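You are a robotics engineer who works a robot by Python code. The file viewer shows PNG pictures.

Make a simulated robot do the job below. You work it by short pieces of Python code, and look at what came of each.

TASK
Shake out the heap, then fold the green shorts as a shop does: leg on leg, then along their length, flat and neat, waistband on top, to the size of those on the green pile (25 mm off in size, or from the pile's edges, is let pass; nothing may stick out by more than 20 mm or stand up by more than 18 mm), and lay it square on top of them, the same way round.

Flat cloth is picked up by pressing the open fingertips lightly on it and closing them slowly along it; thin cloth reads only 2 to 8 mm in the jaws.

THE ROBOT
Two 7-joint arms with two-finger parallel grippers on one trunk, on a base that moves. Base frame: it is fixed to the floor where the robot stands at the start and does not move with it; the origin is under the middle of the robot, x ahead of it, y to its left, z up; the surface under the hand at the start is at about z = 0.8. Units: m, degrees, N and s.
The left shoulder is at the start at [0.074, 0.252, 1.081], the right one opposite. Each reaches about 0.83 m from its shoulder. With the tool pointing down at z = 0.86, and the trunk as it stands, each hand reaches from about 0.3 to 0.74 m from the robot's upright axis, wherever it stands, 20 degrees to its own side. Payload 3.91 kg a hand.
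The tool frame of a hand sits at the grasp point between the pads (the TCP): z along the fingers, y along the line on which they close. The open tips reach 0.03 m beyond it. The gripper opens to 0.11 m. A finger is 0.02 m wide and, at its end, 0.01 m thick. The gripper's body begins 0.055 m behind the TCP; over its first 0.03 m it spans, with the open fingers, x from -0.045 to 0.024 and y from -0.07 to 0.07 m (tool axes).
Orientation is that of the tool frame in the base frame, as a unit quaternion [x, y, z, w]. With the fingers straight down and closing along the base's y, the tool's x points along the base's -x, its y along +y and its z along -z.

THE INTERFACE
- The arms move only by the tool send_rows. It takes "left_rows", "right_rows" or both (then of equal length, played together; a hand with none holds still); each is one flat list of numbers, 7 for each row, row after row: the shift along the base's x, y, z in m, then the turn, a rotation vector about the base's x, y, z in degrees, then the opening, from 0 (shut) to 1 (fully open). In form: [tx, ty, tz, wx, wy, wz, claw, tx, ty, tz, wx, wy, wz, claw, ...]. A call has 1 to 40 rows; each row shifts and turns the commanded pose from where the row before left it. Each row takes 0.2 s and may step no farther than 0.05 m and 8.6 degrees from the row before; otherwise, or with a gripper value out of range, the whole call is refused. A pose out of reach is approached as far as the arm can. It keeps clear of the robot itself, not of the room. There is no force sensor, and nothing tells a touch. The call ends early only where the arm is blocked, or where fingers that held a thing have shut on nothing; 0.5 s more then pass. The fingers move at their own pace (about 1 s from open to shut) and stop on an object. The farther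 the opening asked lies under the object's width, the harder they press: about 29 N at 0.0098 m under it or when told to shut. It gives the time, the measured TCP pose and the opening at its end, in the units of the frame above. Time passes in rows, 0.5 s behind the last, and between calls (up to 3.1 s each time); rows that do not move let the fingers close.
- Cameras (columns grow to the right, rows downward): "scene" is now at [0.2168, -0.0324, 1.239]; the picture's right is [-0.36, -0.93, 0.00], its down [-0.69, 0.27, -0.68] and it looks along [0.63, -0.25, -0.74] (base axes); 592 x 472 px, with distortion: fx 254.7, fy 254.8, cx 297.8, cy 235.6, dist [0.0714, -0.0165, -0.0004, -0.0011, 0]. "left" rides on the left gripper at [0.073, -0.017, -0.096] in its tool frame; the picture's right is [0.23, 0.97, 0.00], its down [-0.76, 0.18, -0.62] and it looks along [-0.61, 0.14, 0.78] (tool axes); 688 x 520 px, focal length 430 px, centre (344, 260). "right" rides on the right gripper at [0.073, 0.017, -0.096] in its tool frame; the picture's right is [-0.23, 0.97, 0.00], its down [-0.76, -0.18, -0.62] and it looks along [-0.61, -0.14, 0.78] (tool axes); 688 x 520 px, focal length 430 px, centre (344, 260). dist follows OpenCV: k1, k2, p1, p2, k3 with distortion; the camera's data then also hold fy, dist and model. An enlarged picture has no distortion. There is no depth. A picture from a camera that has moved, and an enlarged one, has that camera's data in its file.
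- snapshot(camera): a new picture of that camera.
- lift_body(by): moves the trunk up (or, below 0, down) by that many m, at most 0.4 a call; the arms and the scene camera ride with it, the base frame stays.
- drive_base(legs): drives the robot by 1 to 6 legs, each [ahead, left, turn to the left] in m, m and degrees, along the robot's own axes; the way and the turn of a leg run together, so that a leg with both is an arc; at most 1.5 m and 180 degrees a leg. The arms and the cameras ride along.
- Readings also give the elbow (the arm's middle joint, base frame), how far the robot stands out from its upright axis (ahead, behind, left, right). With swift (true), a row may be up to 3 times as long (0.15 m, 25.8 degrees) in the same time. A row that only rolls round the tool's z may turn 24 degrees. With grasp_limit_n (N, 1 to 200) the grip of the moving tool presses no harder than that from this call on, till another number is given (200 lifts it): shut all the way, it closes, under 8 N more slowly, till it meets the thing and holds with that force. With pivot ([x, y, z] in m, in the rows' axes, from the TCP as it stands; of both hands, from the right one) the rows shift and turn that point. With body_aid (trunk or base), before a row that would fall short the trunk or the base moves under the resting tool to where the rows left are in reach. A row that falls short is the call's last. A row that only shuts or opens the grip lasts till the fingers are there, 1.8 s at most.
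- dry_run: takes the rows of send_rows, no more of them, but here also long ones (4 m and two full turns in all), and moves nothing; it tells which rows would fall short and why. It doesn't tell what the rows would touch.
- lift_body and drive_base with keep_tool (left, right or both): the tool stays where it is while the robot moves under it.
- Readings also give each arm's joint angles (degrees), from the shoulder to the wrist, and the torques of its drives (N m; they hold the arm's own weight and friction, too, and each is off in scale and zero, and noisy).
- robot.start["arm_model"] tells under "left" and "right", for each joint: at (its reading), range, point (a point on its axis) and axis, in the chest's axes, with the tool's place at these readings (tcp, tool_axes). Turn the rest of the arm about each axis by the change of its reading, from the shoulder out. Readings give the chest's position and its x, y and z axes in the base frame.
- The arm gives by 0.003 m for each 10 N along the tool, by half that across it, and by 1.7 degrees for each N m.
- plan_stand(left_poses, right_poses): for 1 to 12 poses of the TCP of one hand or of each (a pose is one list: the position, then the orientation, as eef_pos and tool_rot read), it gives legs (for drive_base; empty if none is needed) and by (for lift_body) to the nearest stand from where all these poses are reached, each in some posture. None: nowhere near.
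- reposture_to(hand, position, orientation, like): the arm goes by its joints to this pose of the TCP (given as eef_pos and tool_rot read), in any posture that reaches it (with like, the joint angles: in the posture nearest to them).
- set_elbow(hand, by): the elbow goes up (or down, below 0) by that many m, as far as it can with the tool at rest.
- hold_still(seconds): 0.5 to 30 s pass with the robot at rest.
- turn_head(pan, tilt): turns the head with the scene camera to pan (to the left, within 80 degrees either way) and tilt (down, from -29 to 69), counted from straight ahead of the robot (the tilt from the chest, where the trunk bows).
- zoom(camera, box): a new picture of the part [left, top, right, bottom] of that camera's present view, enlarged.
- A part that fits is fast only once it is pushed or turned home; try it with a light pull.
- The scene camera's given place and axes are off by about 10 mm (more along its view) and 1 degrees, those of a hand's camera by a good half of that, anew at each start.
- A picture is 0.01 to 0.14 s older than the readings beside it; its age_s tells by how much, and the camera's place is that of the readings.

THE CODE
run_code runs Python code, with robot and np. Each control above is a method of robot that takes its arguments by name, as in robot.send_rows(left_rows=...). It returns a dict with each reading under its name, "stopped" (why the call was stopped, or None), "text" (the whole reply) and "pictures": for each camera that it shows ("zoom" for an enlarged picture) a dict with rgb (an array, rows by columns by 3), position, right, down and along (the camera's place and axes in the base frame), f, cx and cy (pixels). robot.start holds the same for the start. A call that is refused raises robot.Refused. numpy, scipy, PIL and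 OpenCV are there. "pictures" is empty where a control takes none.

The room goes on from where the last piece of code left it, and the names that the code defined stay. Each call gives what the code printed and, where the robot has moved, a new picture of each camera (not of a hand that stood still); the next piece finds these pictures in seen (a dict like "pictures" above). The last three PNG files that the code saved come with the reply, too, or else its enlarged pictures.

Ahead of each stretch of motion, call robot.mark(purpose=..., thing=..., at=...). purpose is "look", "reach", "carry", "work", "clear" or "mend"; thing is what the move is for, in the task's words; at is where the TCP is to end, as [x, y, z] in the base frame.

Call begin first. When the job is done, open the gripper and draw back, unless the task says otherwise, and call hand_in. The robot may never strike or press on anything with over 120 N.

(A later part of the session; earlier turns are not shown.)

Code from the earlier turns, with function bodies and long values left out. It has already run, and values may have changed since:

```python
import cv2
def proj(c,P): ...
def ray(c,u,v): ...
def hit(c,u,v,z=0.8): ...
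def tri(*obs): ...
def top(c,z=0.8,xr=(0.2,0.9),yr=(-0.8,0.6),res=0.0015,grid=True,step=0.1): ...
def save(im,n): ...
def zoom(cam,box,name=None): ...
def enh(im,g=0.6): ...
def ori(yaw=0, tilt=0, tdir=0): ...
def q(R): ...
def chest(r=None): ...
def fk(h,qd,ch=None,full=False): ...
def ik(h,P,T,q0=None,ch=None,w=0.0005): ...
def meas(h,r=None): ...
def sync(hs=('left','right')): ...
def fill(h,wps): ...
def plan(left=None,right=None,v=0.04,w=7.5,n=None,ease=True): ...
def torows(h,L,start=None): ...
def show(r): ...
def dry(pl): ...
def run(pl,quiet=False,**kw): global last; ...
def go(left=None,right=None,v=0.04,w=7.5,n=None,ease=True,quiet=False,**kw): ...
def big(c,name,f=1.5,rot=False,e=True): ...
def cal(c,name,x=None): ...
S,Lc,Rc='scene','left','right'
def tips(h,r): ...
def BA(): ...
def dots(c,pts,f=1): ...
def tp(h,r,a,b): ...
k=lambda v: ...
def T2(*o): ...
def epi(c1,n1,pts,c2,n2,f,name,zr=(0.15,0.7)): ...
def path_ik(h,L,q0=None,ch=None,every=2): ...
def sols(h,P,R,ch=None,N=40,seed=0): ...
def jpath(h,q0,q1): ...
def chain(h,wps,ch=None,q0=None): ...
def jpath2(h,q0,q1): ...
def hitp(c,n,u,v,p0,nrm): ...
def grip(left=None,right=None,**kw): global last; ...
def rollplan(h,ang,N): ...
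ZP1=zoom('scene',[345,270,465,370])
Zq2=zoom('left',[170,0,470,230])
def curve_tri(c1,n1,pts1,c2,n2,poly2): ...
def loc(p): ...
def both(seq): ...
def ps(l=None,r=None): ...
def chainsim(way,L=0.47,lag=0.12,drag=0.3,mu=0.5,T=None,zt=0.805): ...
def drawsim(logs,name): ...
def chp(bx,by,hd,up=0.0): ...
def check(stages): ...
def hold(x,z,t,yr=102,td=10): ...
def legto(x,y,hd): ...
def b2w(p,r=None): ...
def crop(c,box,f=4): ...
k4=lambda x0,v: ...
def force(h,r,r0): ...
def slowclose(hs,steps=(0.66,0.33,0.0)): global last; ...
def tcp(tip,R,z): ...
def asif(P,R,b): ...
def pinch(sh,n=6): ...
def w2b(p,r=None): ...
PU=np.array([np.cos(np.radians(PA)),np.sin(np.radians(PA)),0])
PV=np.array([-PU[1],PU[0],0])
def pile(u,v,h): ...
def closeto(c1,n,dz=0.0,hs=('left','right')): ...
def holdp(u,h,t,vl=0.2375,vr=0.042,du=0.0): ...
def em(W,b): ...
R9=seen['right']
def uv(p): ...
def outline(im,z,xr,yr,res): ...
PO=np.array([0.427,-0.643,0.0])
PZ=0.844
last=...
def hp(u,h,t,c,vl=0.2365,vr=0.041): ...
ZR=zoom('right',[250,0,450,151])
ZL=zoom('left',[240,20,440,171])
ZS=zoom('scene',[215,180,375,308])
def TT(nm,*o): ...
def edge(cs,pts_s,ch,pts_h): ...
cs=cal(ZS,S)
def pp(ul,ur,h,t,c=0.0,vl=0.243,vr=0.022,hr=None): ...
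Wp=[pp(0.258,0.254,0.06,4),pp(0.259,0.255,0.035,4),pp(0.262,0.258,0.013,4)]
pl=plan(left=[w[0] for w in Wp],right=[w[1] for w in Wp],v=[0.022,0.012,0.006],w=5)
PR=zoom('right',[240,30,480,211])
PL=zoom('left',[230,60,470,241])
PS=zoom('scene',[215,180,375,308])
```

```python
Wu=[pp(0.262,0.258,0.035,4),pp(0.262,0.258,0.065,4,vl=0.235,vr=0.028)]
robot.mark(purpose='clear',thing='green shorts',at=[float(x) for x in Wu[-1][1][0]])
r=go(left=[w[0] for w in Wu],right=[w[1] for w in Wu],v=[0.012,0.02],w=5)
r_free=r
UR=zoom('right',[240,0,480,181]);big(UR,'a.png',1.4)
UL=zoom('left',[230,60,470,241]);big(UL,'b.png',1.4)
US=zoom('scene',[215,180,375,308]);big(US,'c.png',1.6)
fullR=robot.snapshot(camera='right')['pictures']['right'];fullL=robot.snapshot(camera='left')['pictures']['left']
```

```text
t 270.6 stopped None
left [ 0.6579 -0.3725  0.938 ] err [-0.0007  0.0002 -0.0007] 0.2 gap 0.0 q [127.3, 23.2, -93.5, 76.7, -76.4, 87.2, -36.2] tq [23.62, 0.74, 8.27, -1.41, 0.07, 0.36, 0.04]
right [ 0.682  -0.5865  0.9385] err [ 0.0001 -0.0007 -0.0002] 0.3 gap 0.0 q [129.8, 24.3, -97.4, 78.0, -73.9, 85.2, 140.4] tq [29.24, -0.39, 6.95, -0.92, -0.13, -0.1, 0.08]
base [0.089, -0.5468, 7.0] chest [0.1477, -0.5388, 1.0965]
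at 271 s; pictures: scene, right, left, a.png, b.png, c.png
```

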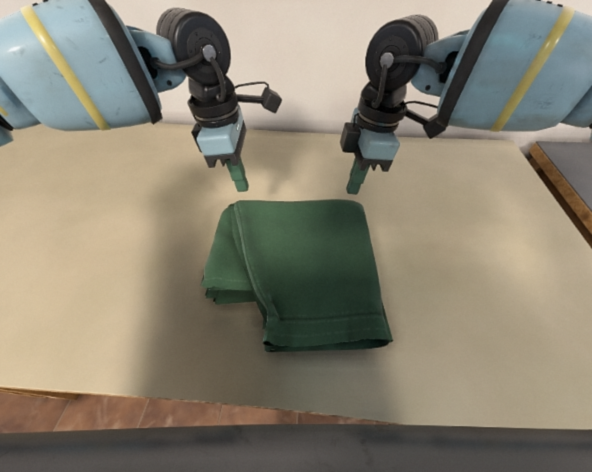

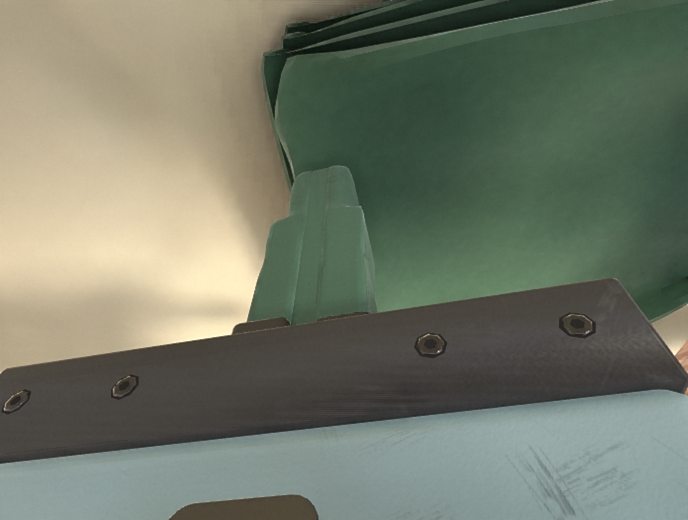

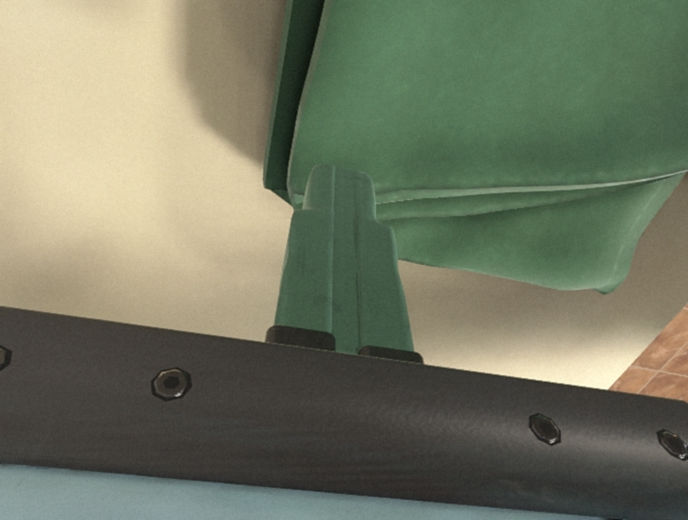

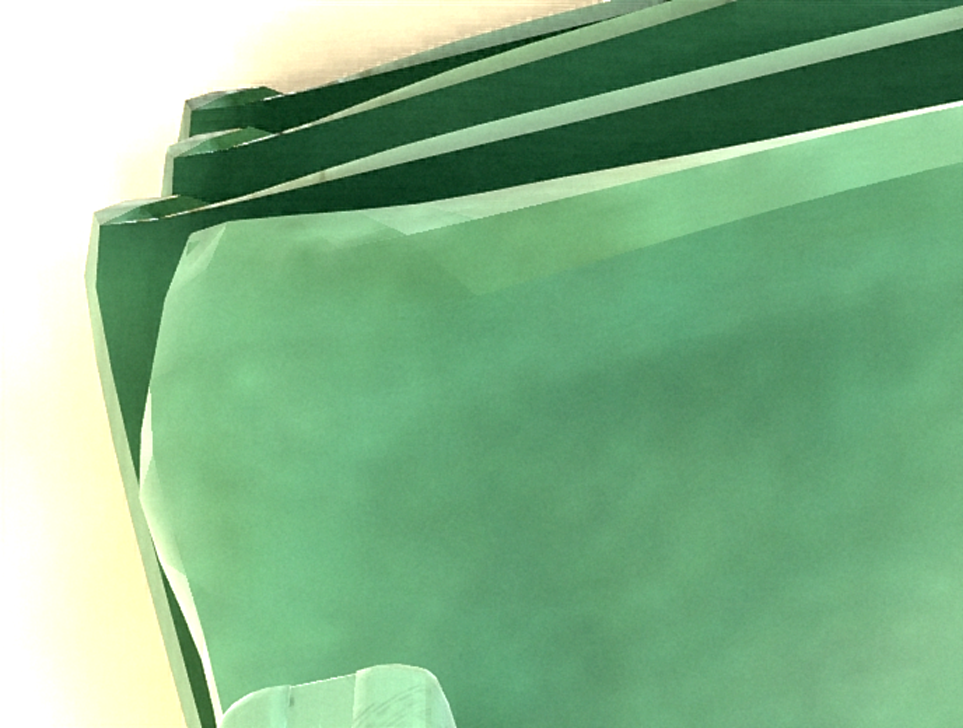

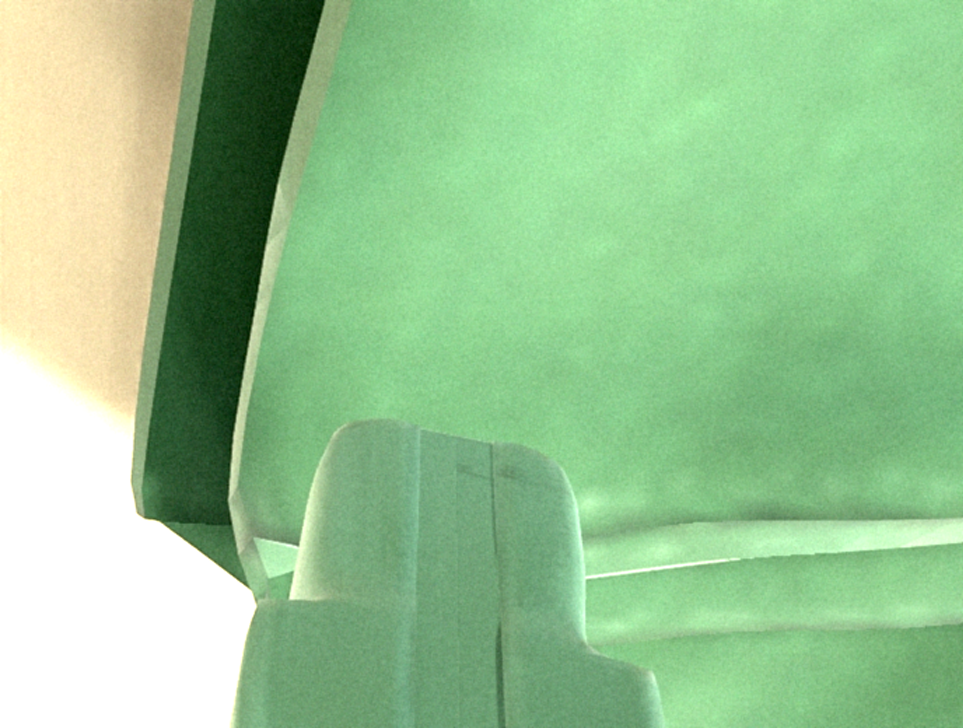

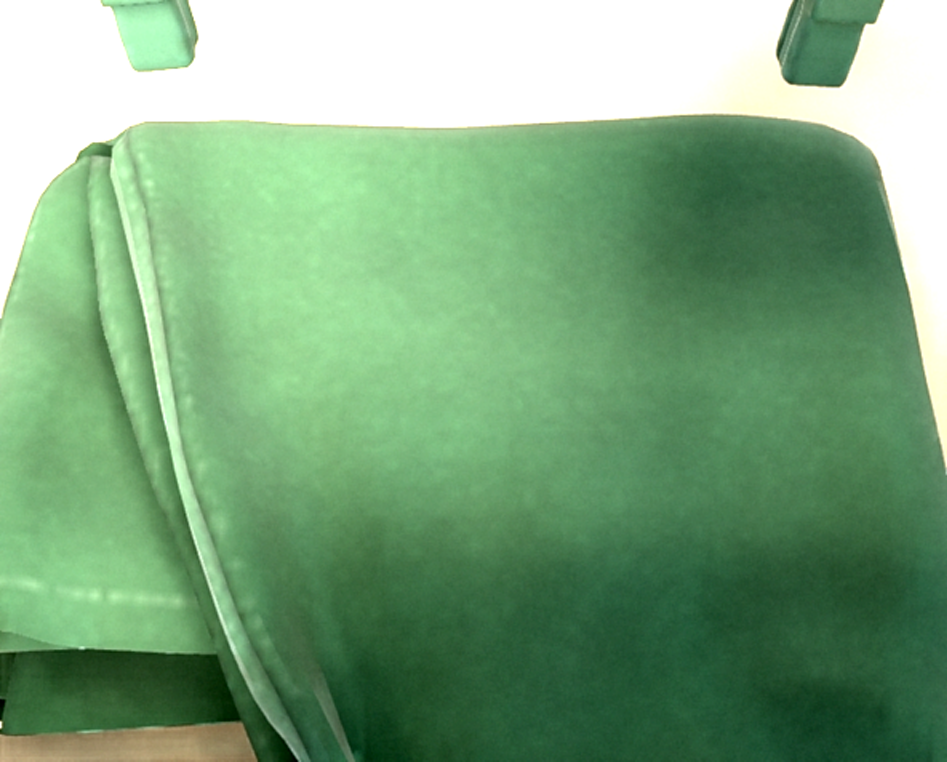

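```python
k=1/1.4;m=1/1.6
TT('pile R top',(Rc,ZR,148*k,60*k),(Rc,PR,87*k,355*k),(Rc,UR,95*k,213*k))
TT('pile R top inner',(Rc,ZR,159*k,68*k),(Rc,PR,92*k,374*k),(Rc,UR,101*k,224*k))
TT('pile R 2',(Rc,ZR,190*k,8*k),(Rc,PR,175*k,260*k),(Rc,UR,168*k,147*k))
TT('pile R 3',(Rc,PR,196*k,190*k),(Rc,UR,186*k,100*k))
TT('pile L top',(Lc,ZL,147*k,453*k),(Lc,PL,130*k,660*k),(Lc,UL,138*k,513*k))
print('scene rays at pile L corner',[uv(hit(cal(US,S),93*m,144*m,z)) for z in (0.835,0.84,0.845,0.85)])
# finger tips as tie points between the scene camera and the arms
for h,px in (('left',(163,70)),('right',(815,85))):
    P,R=meas(h)[:2]
    print(h,uv(P+0.03*R[:,2]))
    c=cal(US,S)
    for a in (-1,1):
        X=P+0.03*R[:,2]+0.01*R[:,1]+a*0.01*R[:,0]
        d=X-c['position'];print('  proj',np.round([(c['cx']+c['f']*d@c['right']/(d@c['along']))*1.6,(c['cy']+c['f']*d@c['down']/(d@c['along']))*1.6]),px)
print(uv(cal(US,S)['position']),uv(cal(UR,Rc)['position']),uv(cal(UL,Lc)['position']))
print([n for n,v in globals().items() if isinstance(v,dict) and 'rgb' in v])
```

```text
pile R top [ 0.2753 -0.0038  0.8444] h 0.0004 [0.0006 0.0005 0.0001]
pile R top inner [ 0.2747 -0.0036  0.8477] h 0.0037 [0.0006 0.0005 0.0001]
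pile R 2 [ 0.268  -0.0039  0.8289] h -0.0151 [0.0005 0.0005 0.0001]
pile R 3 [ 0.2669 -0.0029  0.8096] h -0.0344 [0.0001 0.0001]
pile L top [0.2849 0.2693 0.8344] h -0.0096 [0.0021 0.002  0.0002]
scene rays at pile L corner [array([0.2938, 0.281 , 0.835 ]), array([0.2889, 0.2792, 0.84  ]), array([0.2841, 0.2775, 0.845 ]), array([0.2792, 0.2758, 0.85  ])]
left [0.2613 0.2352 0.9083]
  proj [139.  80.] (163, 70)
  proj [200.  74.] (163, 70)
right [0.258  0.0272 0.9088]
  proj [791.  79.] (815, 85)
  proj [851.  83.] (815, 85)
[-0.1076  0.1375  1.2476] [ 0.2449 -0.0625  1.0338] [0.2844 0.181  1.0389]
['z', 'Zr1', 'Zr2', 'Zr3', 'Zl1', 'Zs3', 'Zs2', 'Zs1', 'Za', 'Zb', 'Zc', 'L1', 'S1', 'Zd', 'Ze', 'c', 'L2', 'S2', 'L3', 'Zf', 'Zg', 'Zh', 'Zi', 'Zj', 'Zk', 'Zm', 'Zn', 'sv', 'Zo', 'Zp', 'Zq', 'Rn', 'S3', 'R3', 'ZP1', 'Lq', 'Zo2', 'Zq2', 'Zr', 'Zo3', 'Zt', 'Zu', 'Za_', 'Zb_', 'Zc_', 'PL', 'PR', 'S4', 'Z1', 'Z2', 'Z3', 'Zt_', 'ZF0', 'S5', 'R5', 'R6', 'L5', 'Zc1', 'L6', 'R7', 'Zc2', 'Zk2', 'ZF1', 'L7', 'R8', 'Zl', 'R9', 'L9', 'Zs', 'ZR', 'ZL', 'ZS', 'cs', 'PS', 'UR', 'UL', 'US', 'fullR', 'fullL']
at 271 s; pictures: none, as the robot has not moved
```

```python
from scipy import ndimage as ni
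def avgz(cam,box,n=4):
    L=[zoom(cam,box) for _ in range(n)]
    d=dict(L[-1]);d['rgb']=np.mean([l['rgb'].astype(np.float32) for l in L],0);return d
def prj(c,X):
    d=X-c['position'];a=d@c['along']
    return c['cx']+c['f']*(d@c['right'])/a, c['cy']+c['f']*(d@c['down'])/a
res=0.001
UU,VV=np.meshgrid(np.arange(0.30,-0.03,-res),np.arange(0.33,-0.03,-res),indexing='ij')
def ortho(c,z,du=0,dv=0):
    X=PO+(UU[...,None]+du)*PU+(VV[...,None]+dv)*PV;X[...,2]=z
    x,y=prj(c,X)
    return cv2.remap(c['rgb'].astype(np.float32),x.astype(np.float32),y.astype(np.float32),cv2.INTER_LINEAR,borderValue=0)
AS=avgz('scene',[195,185,405,365]);AR=avgz('right',[250,0,688,331]);AL=avgz('left',[250,0,688,331])
cS,cR,cL=cal(AS,S),cal(AR,Rc),cal(AL,Lc)
def bp(im):
    g=np.log(im[...,1]+3);return ni.gaussian_filter(g,1.2)-ni.gaussian_filter(g,7)
ims=[np.clip(128+bp(ortho(c,0.866))*3500,0,255).astype(np.uint8) for c in (cS,cR,cL)]
save(np.dstack([cv2.resize(np.hstack(ims),None,fx=1.4,fy=1.4)]*3),'a.png')
save(cv2.resize(np.hstack([np.clip(ortho(c,0.866)*1.5,0,255).astype(np.uint8) for c in (cS,cR,cL)]),None,fx=1.4,fy=1.4),'b.png')
```

```text
at 271 s; pictures: a.png, b.png
```

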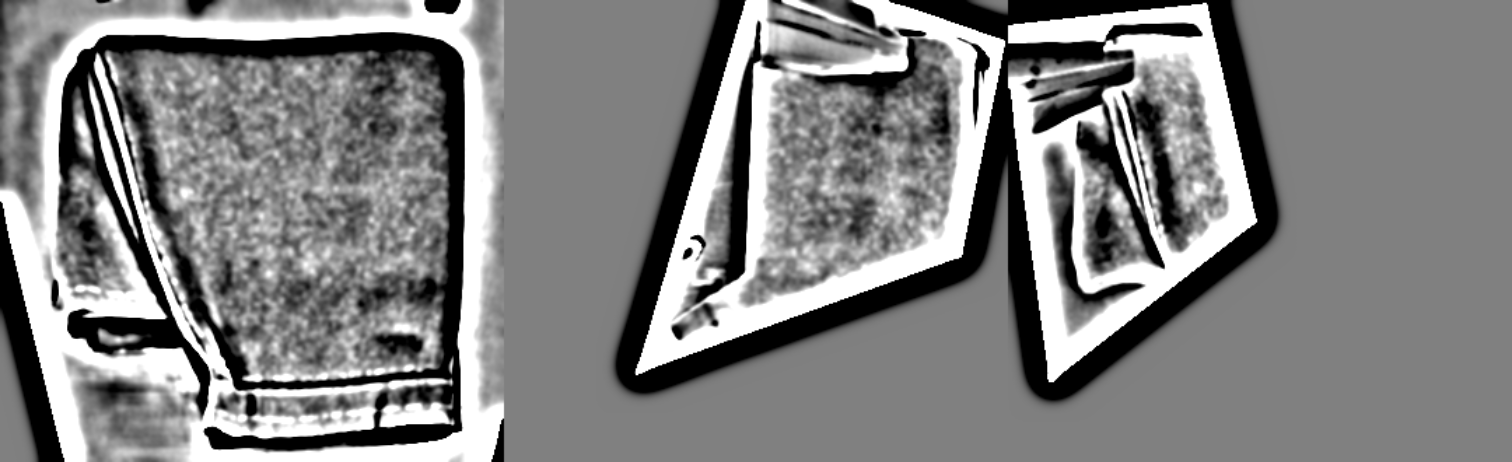

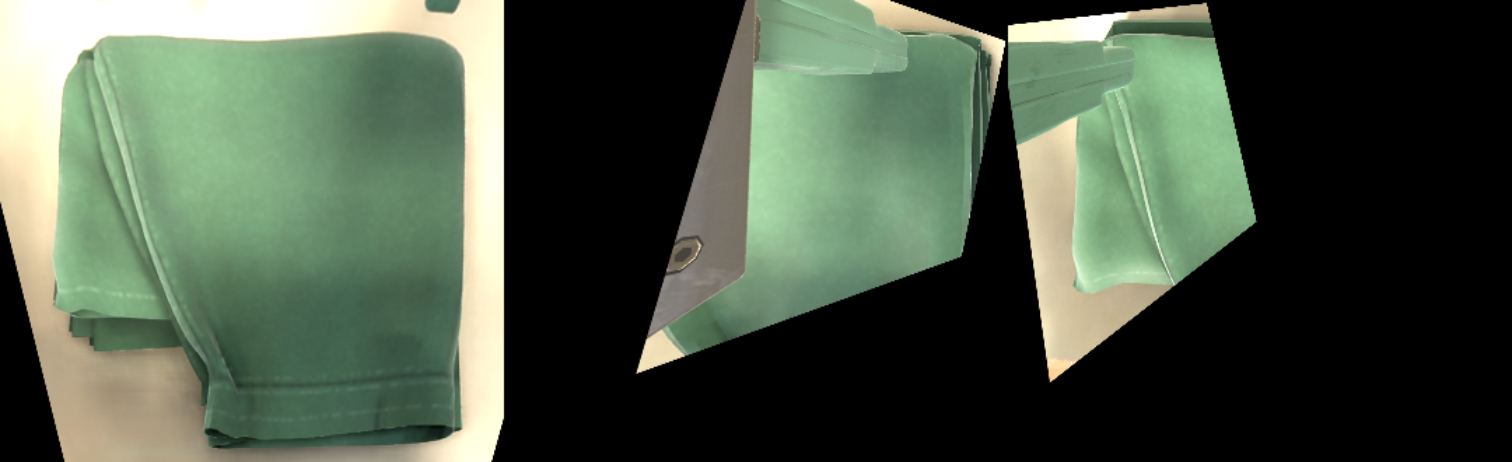

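```python
def feat(im):
    g=np.log(im[...,1]+3)
    m_=(im[...,1]>im[...,0]*1.12)&(im[...,1]>25)
    m_=ni.binary_erosion(m_,iterations=2).astype(np.float32)
    a=ni.gaussian_filter(g*m_,0.9)/(ni.gaussian_filter(m_,0.9)+1e-6);b=ni.gaussian_filter(g*m_,2.6)/(ni.gaussian_filter(m_,2.6)+1e-6)
    return np.clip(a-b,-0.012,0.012)*m_,m_
def ncc(a,b,s):
    G=lambda x:ni.gaussian_filter(x,s)
    return G(a*b)/np.sqrt(G(a*a)*G(b*b)+1e-14)
zs=np.arange(0.846,0.896,0.001)
def sweep(c1,c2,du,dv,s=7,F1=None):
    out=[]
    for i,z in enumerate(zs):
        a,ma=F1[i] if F1 else feat(ortho(c1,z));b,mb=feat(ortho(c2,z,du,dv));mm=ma*mb
        out.append(ncc(a*mm,b*mm,s)*(ni.gaussian_filter(mm,s)>0.5))
    return np.array(out)
FS=[feat(ortho(cS,z)) for z in zs]
best={}
for nm,c2,reg in (('R',cR,(UU>0.12)&(UU<0.24)&(VV>0.02)&(VV<0.13)),('L',cL,(UU>0.15)&(UU<0.26)&(VV>0.175)&(VV<0.21))):
    sc=[]
    for dv in np.arange(-0.012,0.0121,0.002):
        V=sweep(cS,c2,0,dv,F1=FS);sc.append((V.max(0)[reg].mean(),dv))
    print(nm,np.round(sc,3).tolist());best[nm]=max(sc)[1]
```

```text
R [[0.251, -0.012], [0.242, -0.01], [0.244, -0.008], [0.25, -0.006], [0.274, -0.004], [0.533, -0.002], [0.624, 0.0], [0.359, 0.002], [0.24, 0.004], [0.237, 0.006], [0.235, 0.008], [0.25, 0.01], [0.252, 0.012]]
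L [[0.203, -0.012], [0.221, -0.01], [0.214, -0.008], [0.248, -0.006], [0.658, -0.004], [0.486, -0.002], [0.237, 0.0], [0.228, 0.002], [0.238, 0.004], [0.254, 0.006], [0.254, 0.008], [0.23, 0.01], [0.232, 0.012]]
at 271 s; pictures: none, as the robot has not moved
```

```python
def hmap(c1,c2,dv,s=5,F1=None,thr=0.45):
    V=sweep(c1,c2,0,dv,s=s,F1=F1);Z=zs[V.argmax(0)];Z[V.max(0)<thr]=np.nan;return Z
def table(Z,us=np.arange(0.27,-0.011,-0.015),vs=np.arange(0.29,-0.001,-0.02)):
    print('u\\v  '+' '.join('%4d'%round(v*1000) for v in vs))
    for u in us:
        i=int(round((0.30-u)/res));row=[Z[i,int(round((0.33-v)/res))] for v in vs]
        if not np.all(np.isnan(row)): print('%4d '%round(u*1000)+' '.join('   .' if np.isnan(x) else '%4d'%round((x-0.848)*1000) for x in row))
HR=hmap(cS,cR,-0.0007,F1=FS);HL=hmap(cS,cL,-0.0034,F1=FS)
table(HR);table(HL)
```

```text
u\v   290  270  250  230  210  190  170  150  130  110   90   70   50   30   10
 270    .    .    .    .    .    .    .    .    .   16   13    .    .    .   13
 255    .    .    .    .    .    .    .    .    .   25    .    .    .   24    .
 240    .    .    .    .    .    .    .    .    .    .    .   21   22   24   28
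 225    .    .    .    .    .    .    .    .   19   18   18   19   21   23   27
 210    .    .    .    .    .    .    .   17   18   17   18   19   22   25   27
 195    .    .    .    .    .    .    .   17   17   17   17   18   22   26   27
 180    .    .    .    .    .    .    .   18   17   17   17   18   21   26   28
 165    .    .    .    .    .    .    .   18   18   18   17   18   21    .   29
 150    .    .    .    .    .    .    .   18   18   18   18   18    .   27   29
 135    .    .    .    .    .    .    .   17   19   19   18   18   20    .   30
 120    .    .    .    .    .    .    .   17   18   19   18   18   20    .    .
 105    .    .    .    .    .    .    .   17   18   18   18   17   18    .    .
  90    .    .    .    .    .    .    .    .   17   17   17    7    .    .    .
  75    .    .    .    .    .   28    .    .    .    .    .    .    .    .    .
  60    .    .    .    .   17    .    .    .    .    .    .    .    .    .    .
u\v   290  270  250  230  210  190  170  150  130  110   90   70   50   30   10
 270    .    .    .   20    .    .    .    .    .    .    .    .    .    .    .
 255    .    .    .   21   23   24    .    .    .    .    .    .    .    .    .
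 240    .    .   38   19   19   20    .    .    .    .    .    .    .    .    .
 225    .    .   37   20   16   17    .    .    .    .    .    .    .    .    .
 210    .   11   18   25   17   16    .    .    .    .    .    .    .    .    .
 195    5   11   19   25   16   16    .    .    .    .    .    .    .    .    .
 180    5    .   37   25   16   16   17    .    .    .    .    .    .    .    .
 165    1    .   14   26   16   15   16    .    .    .    .    .    .    .    .
 150    6   17   14   26   18   15   15    .    .    .    .    .    .    .    .
 135    5   16   15   29    .   16   15    .    .    .    .    .    .    .    .
 120    .   16    .   15   28    .    .    .    .    .    .    .    .    .    .
 105    4   27    .   15    .    .    .    .    .    .    .    .    .    .    .
  90    .    .   -2    .    .    .    .    .    .    .    .    .    .    .    .
at 271 s; pictures: none, as the robot has not moved
```

```python
Wh=[pp(0.105,0.105,0.068,4,vl=0.213,vr=0.014)]
pl=plan(left=[w[0] for w in Wh],right=[w[1] for w in Wh],v=0.03,w=5)
if dry(pl):
    robot.mark(purpose='reach',thing='green shorts: raised side edges',at=[float(x) for x in Wh[-1][1][0]])
    r=run(pl);r_free=r
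    AS2=avgz('scene',[195,215,405,375]);AR2=avgz('right',[250,0,688,331]);AL2=avgz('left',[250,0,688,331])
    for c_,n_ in ((AS2,'a.png'),(AR2,'b.png'),(AL2,'c.png')):
        big(dict(rgb=c_['rgb'].astype(np.uint8)),n_,1.5)
```

```text
dry 7 every row is in reach
t 272.5 stopped None
left [ 0.5057 -0.4143  0.9412] err [ 0.      0.0002 -0.0005] 0.3 gap 0.0 q [130.5, 32.3, -93.3, 114.7, -77.0, 81.7, -7.8] tq [18.12, 1.44, 7.79, -1.65, 0.05, 0.28, 0.03]
right [ 0.5325 -0.6201  0.9417] err [ 0.0006 -0.001  -0.    ] 0.5 gap 0.0 q [134.2, 39.8, -97.7, 117.7, -75.2, 80.2, 164.0] tq [22.31, -1.17, 6.89, -1.4, -0.07, 0.01, 0.12]
base [0.089, -0.5468, 7.0] chest [0.1481, -0.5388, 1.0958]
at 272 s; pictures: scene, right, left, a.png, b.png, c.png
```

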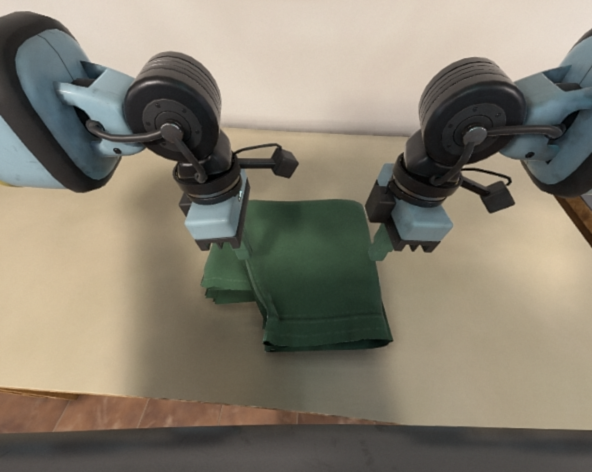

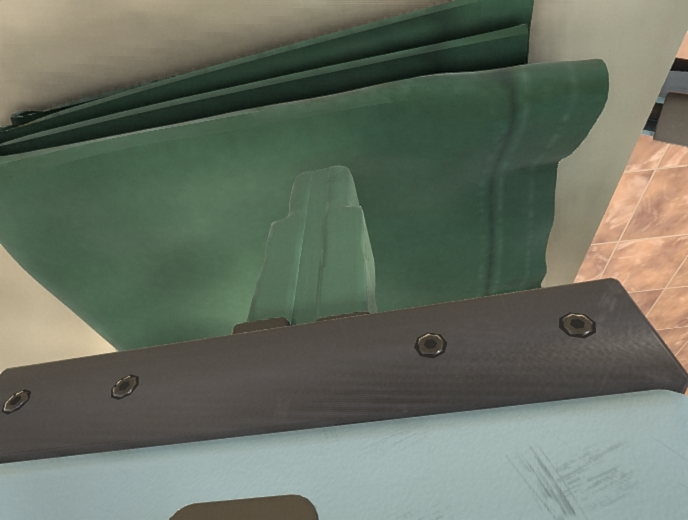

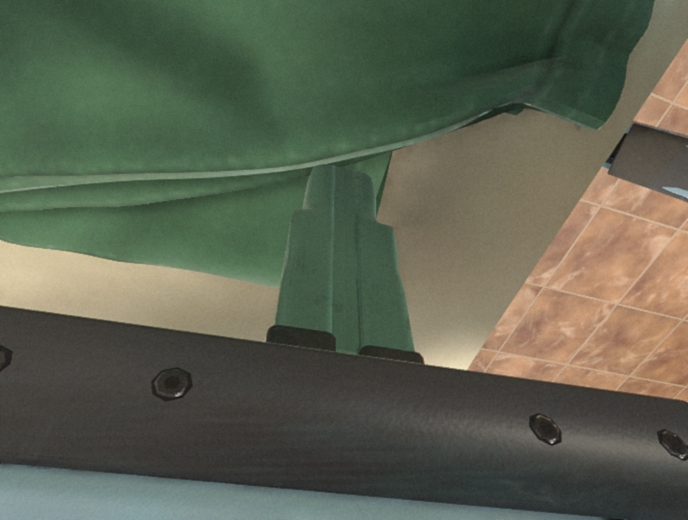

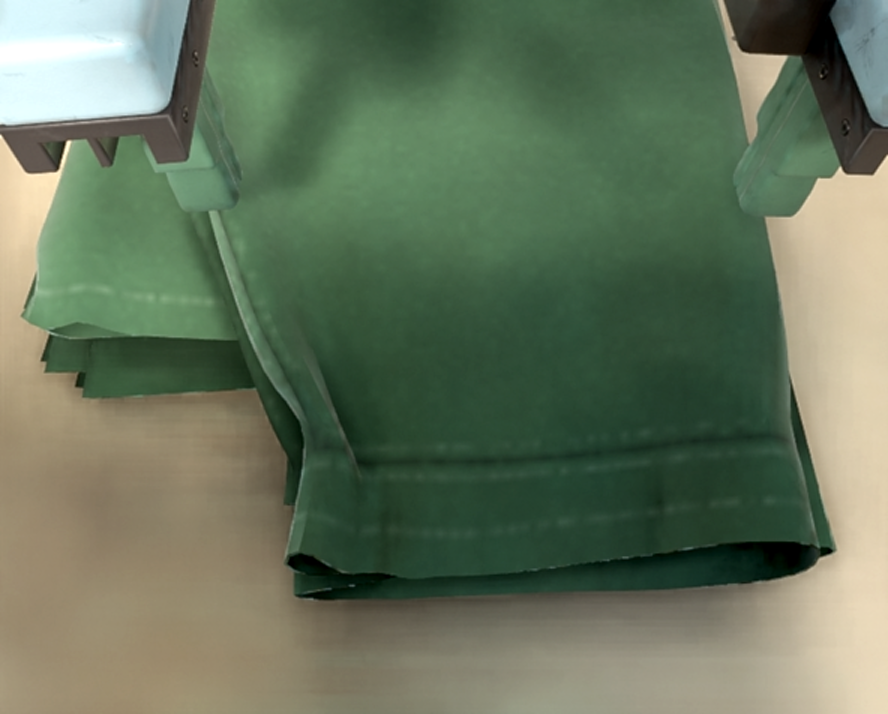

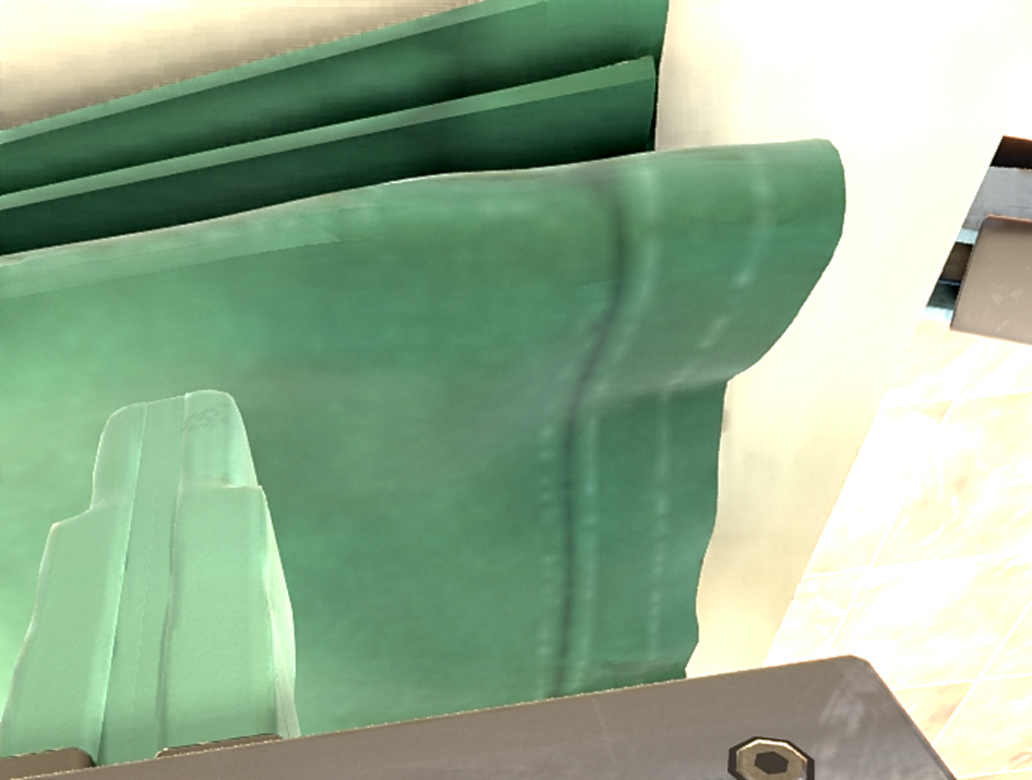

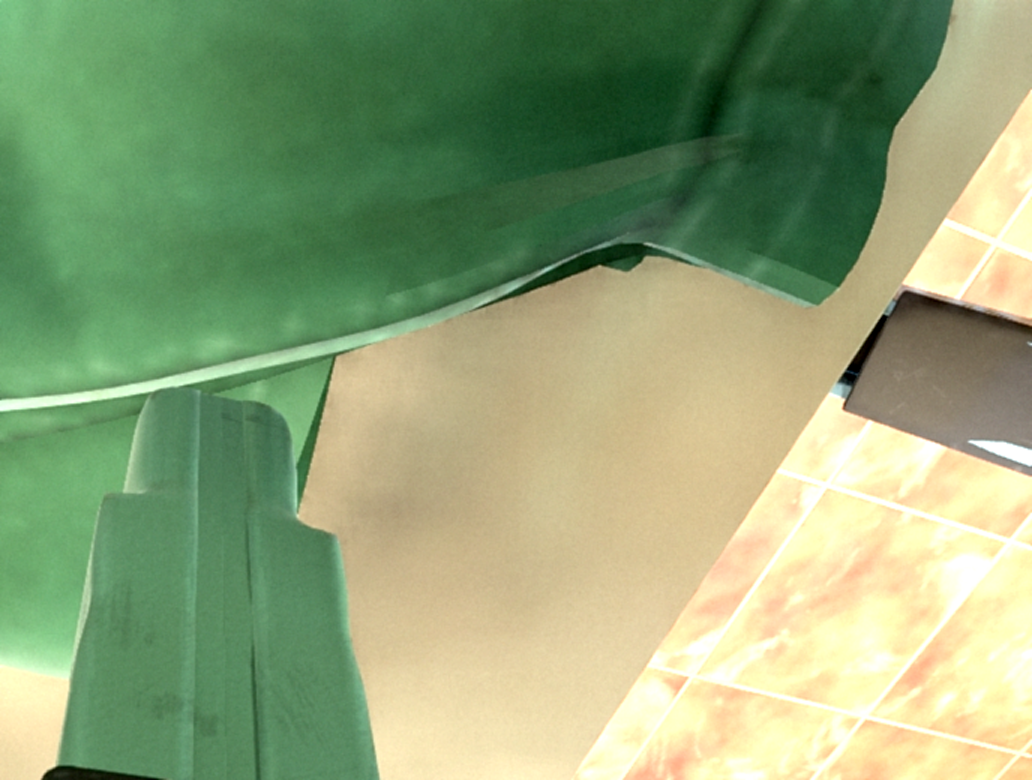

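```python
zs=np.arange(0.846,0.906,0.001)
AR2b=avgz('right',[0,0,400,302]);AL2b=avgz('left',[0,0,400,302])
cS2,cR2,cL2=cal(AS2,S),cal(AR2,Rc),cal(AL2,Lc)
FS2=[feat(ortho(cS2,z)) for z in zs]
for nm,c2,reg in (('R',cR2,(UU>0.03)&(UU<0.08)&(VV>0.02)&(VV<0.13)),('L',cL2,(UU>0.05)&(UU<0.11)&(VV>0.15)&(VV<0.19))):
    sc=[]
    for dv in np.arange(-0.008,0.0081,0.001):
        V=sweep(cS2,c2,0,dv,F1=FS2);sc.append((V.max(0)[reg].mean(),dv))
    print(nm,np.round(sc,3).tolist());best[nm]=max(sc)[1]
HR2=hmap(cS2,cR2,best['R'],F1=FS2,s=4);HL2=hmap(cS2,cL2,best['L'],F1=FS2,s=4)
table(HR2,us=np.arange(0.15,-0.021,-0.01),vs=np.arange(0.16,-0.001,-0.01));table(HL2,us=np.arange(0.15,-0.021,-0.01),vs=np.arange(0.26,0.13,-0.01))
save(cv2.resize(np.hstack([np.clip(ortho(c,0.876)*1.8,0,255).astype(np.uint8)[130:] for c in (cS2,cR2,cL2)]),None,fx=1.5,fy=1.5),'b.png')
```

```text
R [[0.298, -0.008], [0.316, -0.007], [0.366, -0.006], [0.443, -0.005], [0.529, -0.004], [0.594, -0.003], [0.616, -0.002], [0.586, -0.001], [0.525, 0.0], [0.45, 0.001], [0.379, 0.002], [0.329, 0.003], [0.308, 0.004], [0.304, 0.005], [0.304, 0.006], [0.307, 0.007], [0.31, 0.008]]
L [[0.25, -0.008], [0.28, -0.007], [0.284, -0.006], [0.291, -0.005], [0.31, -0.004], [0.373, -0.003], [0.498, -0.002], [0.49, -0.001], [0.382, 0.0], [0.32, 0.001], [0.317, 0.002], [0.328, 0.003], [0.316, 0.004], [0.293, 0.005], [0.277, 0.006], [0.256, 0.007], [0.228, 0.008]]
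u\v   160  150  140  130  120  110  100   90   80   70   60   50   40   30   20   10    0
 150    .    .    .    .    .    .    .    .   56   18    .    .    .    .    .    .    .
 140    .    9    .    .    .    .   21   36    .    .    .   20   23    .    .    .    .
 130    .    .    5    .    .    .   21    .    .   36    .   27   33    .    .    2    3
 120    .    .    .    .    .    .    .    7    .    .    .    .    .    .    .    .    .
 110    .    .    .    .    .    .    .    .    .    .    .    .    .    .   -1    0    .
 100    .    .    .    .    .    .    .    .    .    .   37   34    .   23   28   29    .
  90    .    .   15   17   17    .    .   15    .   17   17   29   28   27   28   29    .
  80    .    4    .   17   17   16   16   15   15   16   18   20   10   58   28   29   -2
  70    .    .   14   16   16   15   15   14   15   16   18   22   23   27   29   20    .
  60    .    .   15   15   15   14   14   14   14   16   52   22   25    .   29    .    .
  50    0   13   14   14   14   14   14   14   15   16   57   57    .   29   11   20    .
  40    .   13   13   13   13   14   14   15   15   15   16   20   14   29    .    .    .
  30    .   12   12   13   13   13   14   14   14   15   16   30   13   16   30    .    3
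  20    .   12   13   13   13   13   13   13   13   14   15   37   23   27   30    .    3
  10    .   12    .   12   11   11   11   12   11   12   35    .    .    6   31    .    .
   0   -1   12   11   10   10   10   11   11   11   12   12    .    .   18    .    .    .
u\v   260  250  240  230  220  210  200  190  180  170  160  150  140
 130    .    .    .   11    .    .   30   26   23   23    .    .    .
 120    .    .   19   13   31    .   29   24   23   23    .    .    .
 110   35    .    .   49   31   33   31   25   23   23    .    .    .
 100    .    .    .    .   27   30   33   25   22   22    .    .    .
  90    .    .    .    .    .   44   29   28   22   21   21    .    .
  80    .    .   -1   17   16    .   31   30   22   19   19    .    .
  70    .   12    .    .    .    .   10   30   26   19   17    .    .
  60    .    .    .    .    .    .   12   29   54   46   17    .    .
  50    .    .    .    .    .    .    .   12    .   18    .   16    .
  40    .    .    .    .    .    .    .    .    .   17   15   16    .
  30    .    .    .    .    .    .    .    .    8   22   15   15    .
  20    .    .    .    .    .    .    .    .    .   21   15   14    .
  10    .    .    .    .    .    .    .    .   20   18   15   14    .
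   0    .    .    .    .    .    .    .    .   22   17   14   22   14
 -10    .    .    .    .    .    .    .    .    .    .    1    .    0
at 272 s; pictures: b.png
```

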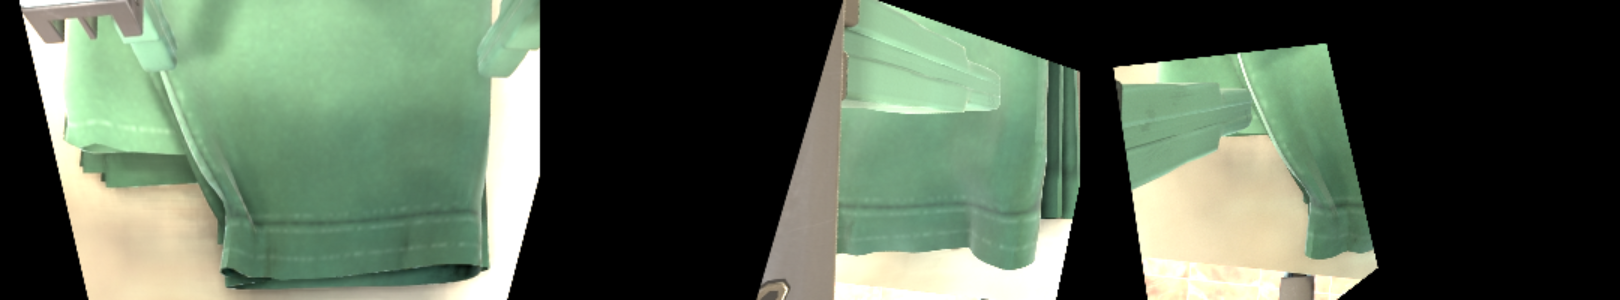

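```python
for n_,v_ in list(globals().items()):
    if isinstance(v_,dict) and 'rgb' in v_ and 'position' in v_ and not n_.endswith('_'):
        X=pile(0.13,0.14,0);c_={k_:np.array(v_[k_]) if k_ in('position','right','down','along') else v_[k_] for k_ in v_}
        x,y=prj(c_,X);h_,w_=v_['rgb'].shape[:2]
        if 0<x<w_ and 0<y<h_: print(n_,np.round(v_['position'],3),round(v_['f']),(round(x),round(y)),v_['rgb'].shape)
k=1/1.5
TT('pile waist R',(Rc,AR2,655*k,57*k),(S,AS2,835*k,551*k))
for px in [(298,596),(320,599),(450,596),(600,591),(720,587),(780,581),(815,565)]:
    print('lower',px,uv(hit(cS2,px[0]*k,px[1]*k,0.850)))
for px,z in [((286,556),0.868),((400,578),0.86),((550,566),0.859),((700,548),0.868),((790,541),0.878)]:
    print('upper',px,uv(hit(cS2,px[0]*k,px[1]*k,z)))
```

```text
z [ 0.307 -0.519  1.237] 949 (299, 327) (476, 592, 3)
Zr1 [ 0.29  -0.269  1.198] 1231 (559, 473) (520, 688, 3)
Zr2 [ 0.29  -0.269  1.198] 1064 (121, 358) (520, 688, 3)
Zs3 [ 0.217 -0.032  1.239] 1522 (557, 146) (476, 592, 3)
Zs2 [ 0.217 -0.032  1.239] 790 (303, 220) (476, 592, 3)
L1 [0.504 0.076 1.056] 430 (10, 365) (520, 688, 3)
S1 [ 0.216 -0.032  1.24 ] 255 (427, 205) (472, 592, 3)
c [ 0.303 -0.52   1.248] 949 (293, 318) (476, 592, 3)
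S2 [ 0.241 -0.     1.287] 255 (585, 421) (472, 592, 3)
sv [ 0.391 -0.694  1.093] 430 (85, 278) (520, 688, 3)
Zo [0.108 0.11  1.467] 954 (592, 262) (476, 592, 3)
Zp [0.122 0.16  1.476] 464 (572, 410) (476, 592, 3)
Zq [0.456 0.01  1.195] 770 (191, 216) (520, 688, 3)
S3 [0.108 0.11  1.467] 255 (394, 320) (472, 592, 3)
R3 [ 0.408 -0.054  1.596] 430 (218, 215) (520, 688, 3)
ZP1 [0.108 0.11  1.467] 1234 (253, 245) (476, 592, 3)
Lq [0.362 0.041 1.278] 430 (370, 233) (520, 688, 3)
Zq2 [0.426 0.19  1.212] 971 (244, 298) (520, 688, 3)
Zr [ 0.519 -0.679  1.093] 924 (80, 485) (520, 688, 3)
S4 [0.329 0.009 1.445] 255 (543, 409) (472, 592, 3)
S5 [0.164 0.09  1.24 ] 255 (556, 214) (472, 592, 3)
R9 [ 0.394 -0.7    1.248] 430 (181, 145) (520, 688, 3)
Zs [ 0.307 -0.519  1.237] 616 (286, 212) (476, 592, 3)
ZS [ 0.307 -0.519  1.237] 949 (299, 327) (476, 592, 3)
cs [ 0.303 -0.52   1.247] 949 (293, 317) (476, 592, 3)
PS [ 0.306 -0.52   1.236] 949 (299, 326) (476, 592, 3)
US [ 0.307 -0.519  1.237] 949 (299, 327) (476, 592, 3)
fullR [ 0.685 -0.671  1.026] 430 (575, 239) (520, 688, 3)
AS [ 0.307 -0.519  1.237] 682 (285, 222) (476, 592, 3)
AR [ 0.685 -0.671  1.026] 675 (511, 375) (520, 688, 3)
cS [ 0.303 -0.52   1.248] 682 (281, 214) (476, 592, 3)
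cR [ 0.678 -0.674  1.034] 675 (489, 376) (520, 688, 3)
AS2 [ 0.307 -0.519  1.236] 727 (284, 164) (476, 592, 3)
AR2 [ 0.534 -0.706  1.029] 675 (135, 466) (520, 688, 3)
AR2b [ 0.534 -0.706  1.029] 739 (578, 511) (520, 688, 3)
cS2 [ 0.303 -0.52   1.247] 727 (280, 156) (476, 592, 3)
cR2 [ 0.528 -0.708  1.036] 675 (122, 459) (520, 688, 3)
pile waist R [ 0.0055 -0.006   0.8369] h -0.0071 [0.0055 0.0055]
lower (298, 596) [-0.0152  0.1815  0.85  ]
lower (320, 599) [-0.0163  0.1739  0.85  ]
lower (450, 596) [-0.0157  0.1297  0.85  ]
lower (600, 591) [-0.0145  0.0783  0.85  ]
lower (720, 587) [-0.0135  0.037   0.85  ]
lower (780, 581) [-0.0118  0.016   0.85  ]
lower (815, 565) [-0.0066  0.0028  0.85  ]
upper (286, 556) [-0.0069  0.1843  0.868 ]
upper (400, 578) [-0.0122  0.1465  0.86  ]
upper (550, 566) [-0.0085  0.0958  0.859 ]
upper (700, 548) [-0.0055  0.0462  0.868 ]
upper (790, 541) [-0.0062  0.0189  0.878 ]
at 272 s; pictures: none, as the robot has not moved
```

```python
for px in [(652,57),(655,80),(655,148)]:
    print('pile top waist',px,[uv(hit(cR2,px[0]*k,px[1]*k,z)) for z in (0.844,0.848)])
print('2nd',uv(hit(cR2,667*k,3*k,0.831)))
for px,z in [((830,142),0.868),((845,200),0.878),((722,400),0.86),((715,520),0.859),((697,640),0.858)]:
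    print('mine',px,uv(hit(cR2,px[0]*k,px[1]*k,z)))
print([uv(hit(cS2,835*k,551*k,z)) for z in (0.815,0.83,0.846)])
big(R9,'a.png',1.4)
Zw=avgz('scene',[335,305,405,361]);big(dict(rgb=Zw['rgb'].astype(np.uint8)),'b.png',1.5)
Zw2=avgz('scene',[245,305,315,361]);big(dict(rgb=Zw2['rgb'].astype(np.uint8)),'c.png',1.5)
```

```text
pile top waist (652, 57) [array([ 0.0131, -0.0052,  0.844 ]), array([ 0.0147, -0.0067,  0.848 ])]
pile top waist (655, 80) [array([ 0.0121, -0.0011,  0.844 ]), array([ 0.0138, -0.0027,  0.848 ])]
pile top waist (655, 148) [array([0.0107, 0.0114, 0.844 ]), array([0.0124, 0.0095, 0.848 ])]
2nd [ 0.0061 -0.0092  0.831 ]
mine (830, 142) [-0.0087  0.0056  0.868 ]
mine (845, 200) [-0.0075  0.0111  0.878 ]
mine (722, 400) [-0.0031  0.0612  0.86  ]
mine (715, 520) [-0.0076  0.097   0.859 ]
mine (697, 640) [-0.0101  0.1412  0.858 ]
[array([ 0.0073, -0.0178,  0.815 ]), array([ 0.0033, -0.0124,  0.83  ]), array([-0.001 , -0.0066,  0.846 ])]
at 272 s; pictures: a.png, b.png, c.png
```

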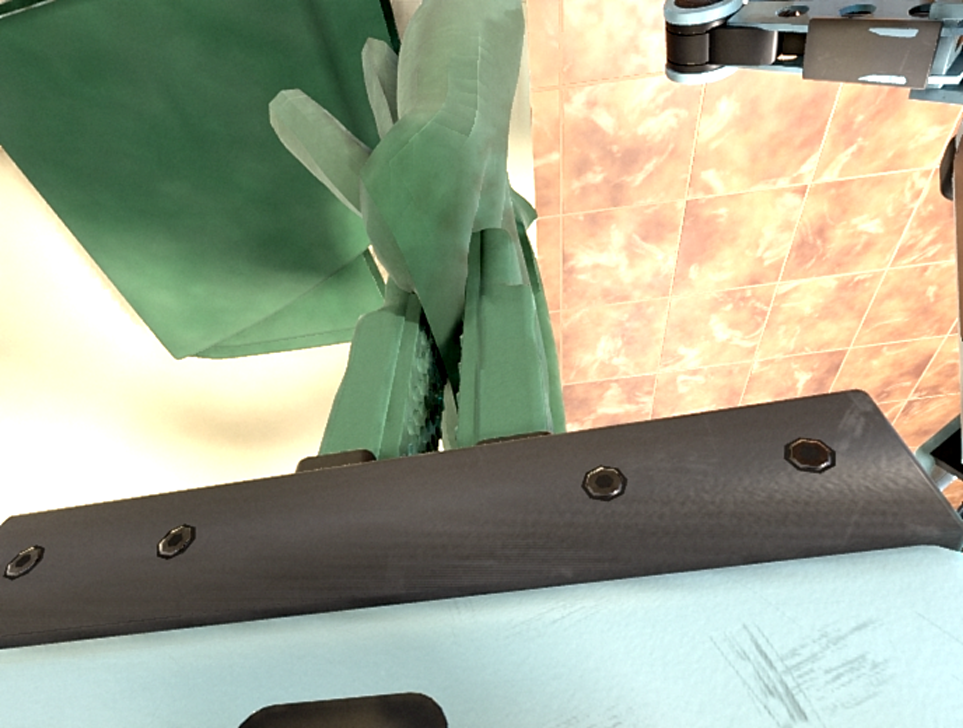

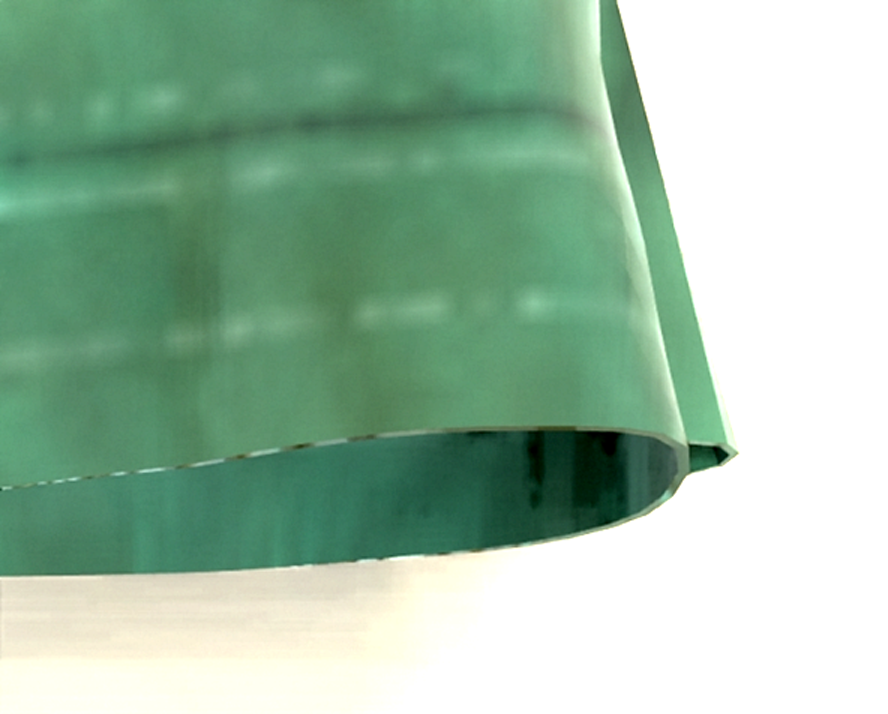

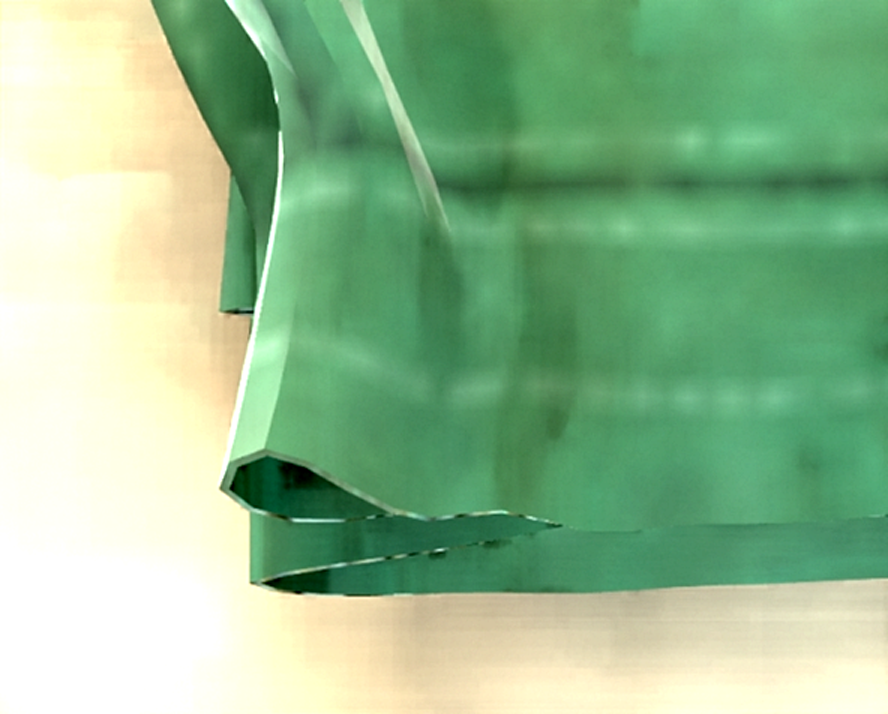

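```python
TT('pile waist L',(Lc,AL2,628*k,271*k),(S,Zw2,220*k,312*k))
print([uv(hit(cal(Zw2,S),220*k,312*k,z)) for z in (0.815,0.83,0.846)])
print([uv(hit(cL2,628*k,271*k,z)) for z in (0.815,0.83,0.846)])
big(ZP1,'a.png',1.7);big(Zq2,'b.png',1.5)
Zx=avgz('left',[480,70,580,146]);big(dict(rgb=Zx['rgb'].astype(np.uint8)),'c.png',1.3)
```

```text
pile waist L [0.0177 0.188  0.8423] h -0.0017 [0.0015 0.0015]
[array([0.0262, 0.193 , 0.815 ]), array([0.0216, 0.1911, 0.83  ]), array([0.0167, 0.189 , 0.846 ])]
[array([0.0029, 0.1901, 0.815 ]), array([0.0111, 0.1881, 0.83  ]), array([0.0198, 0.1859, 0.846 ])]
at 272 s; pictures: a.png, b.png, c.png
```

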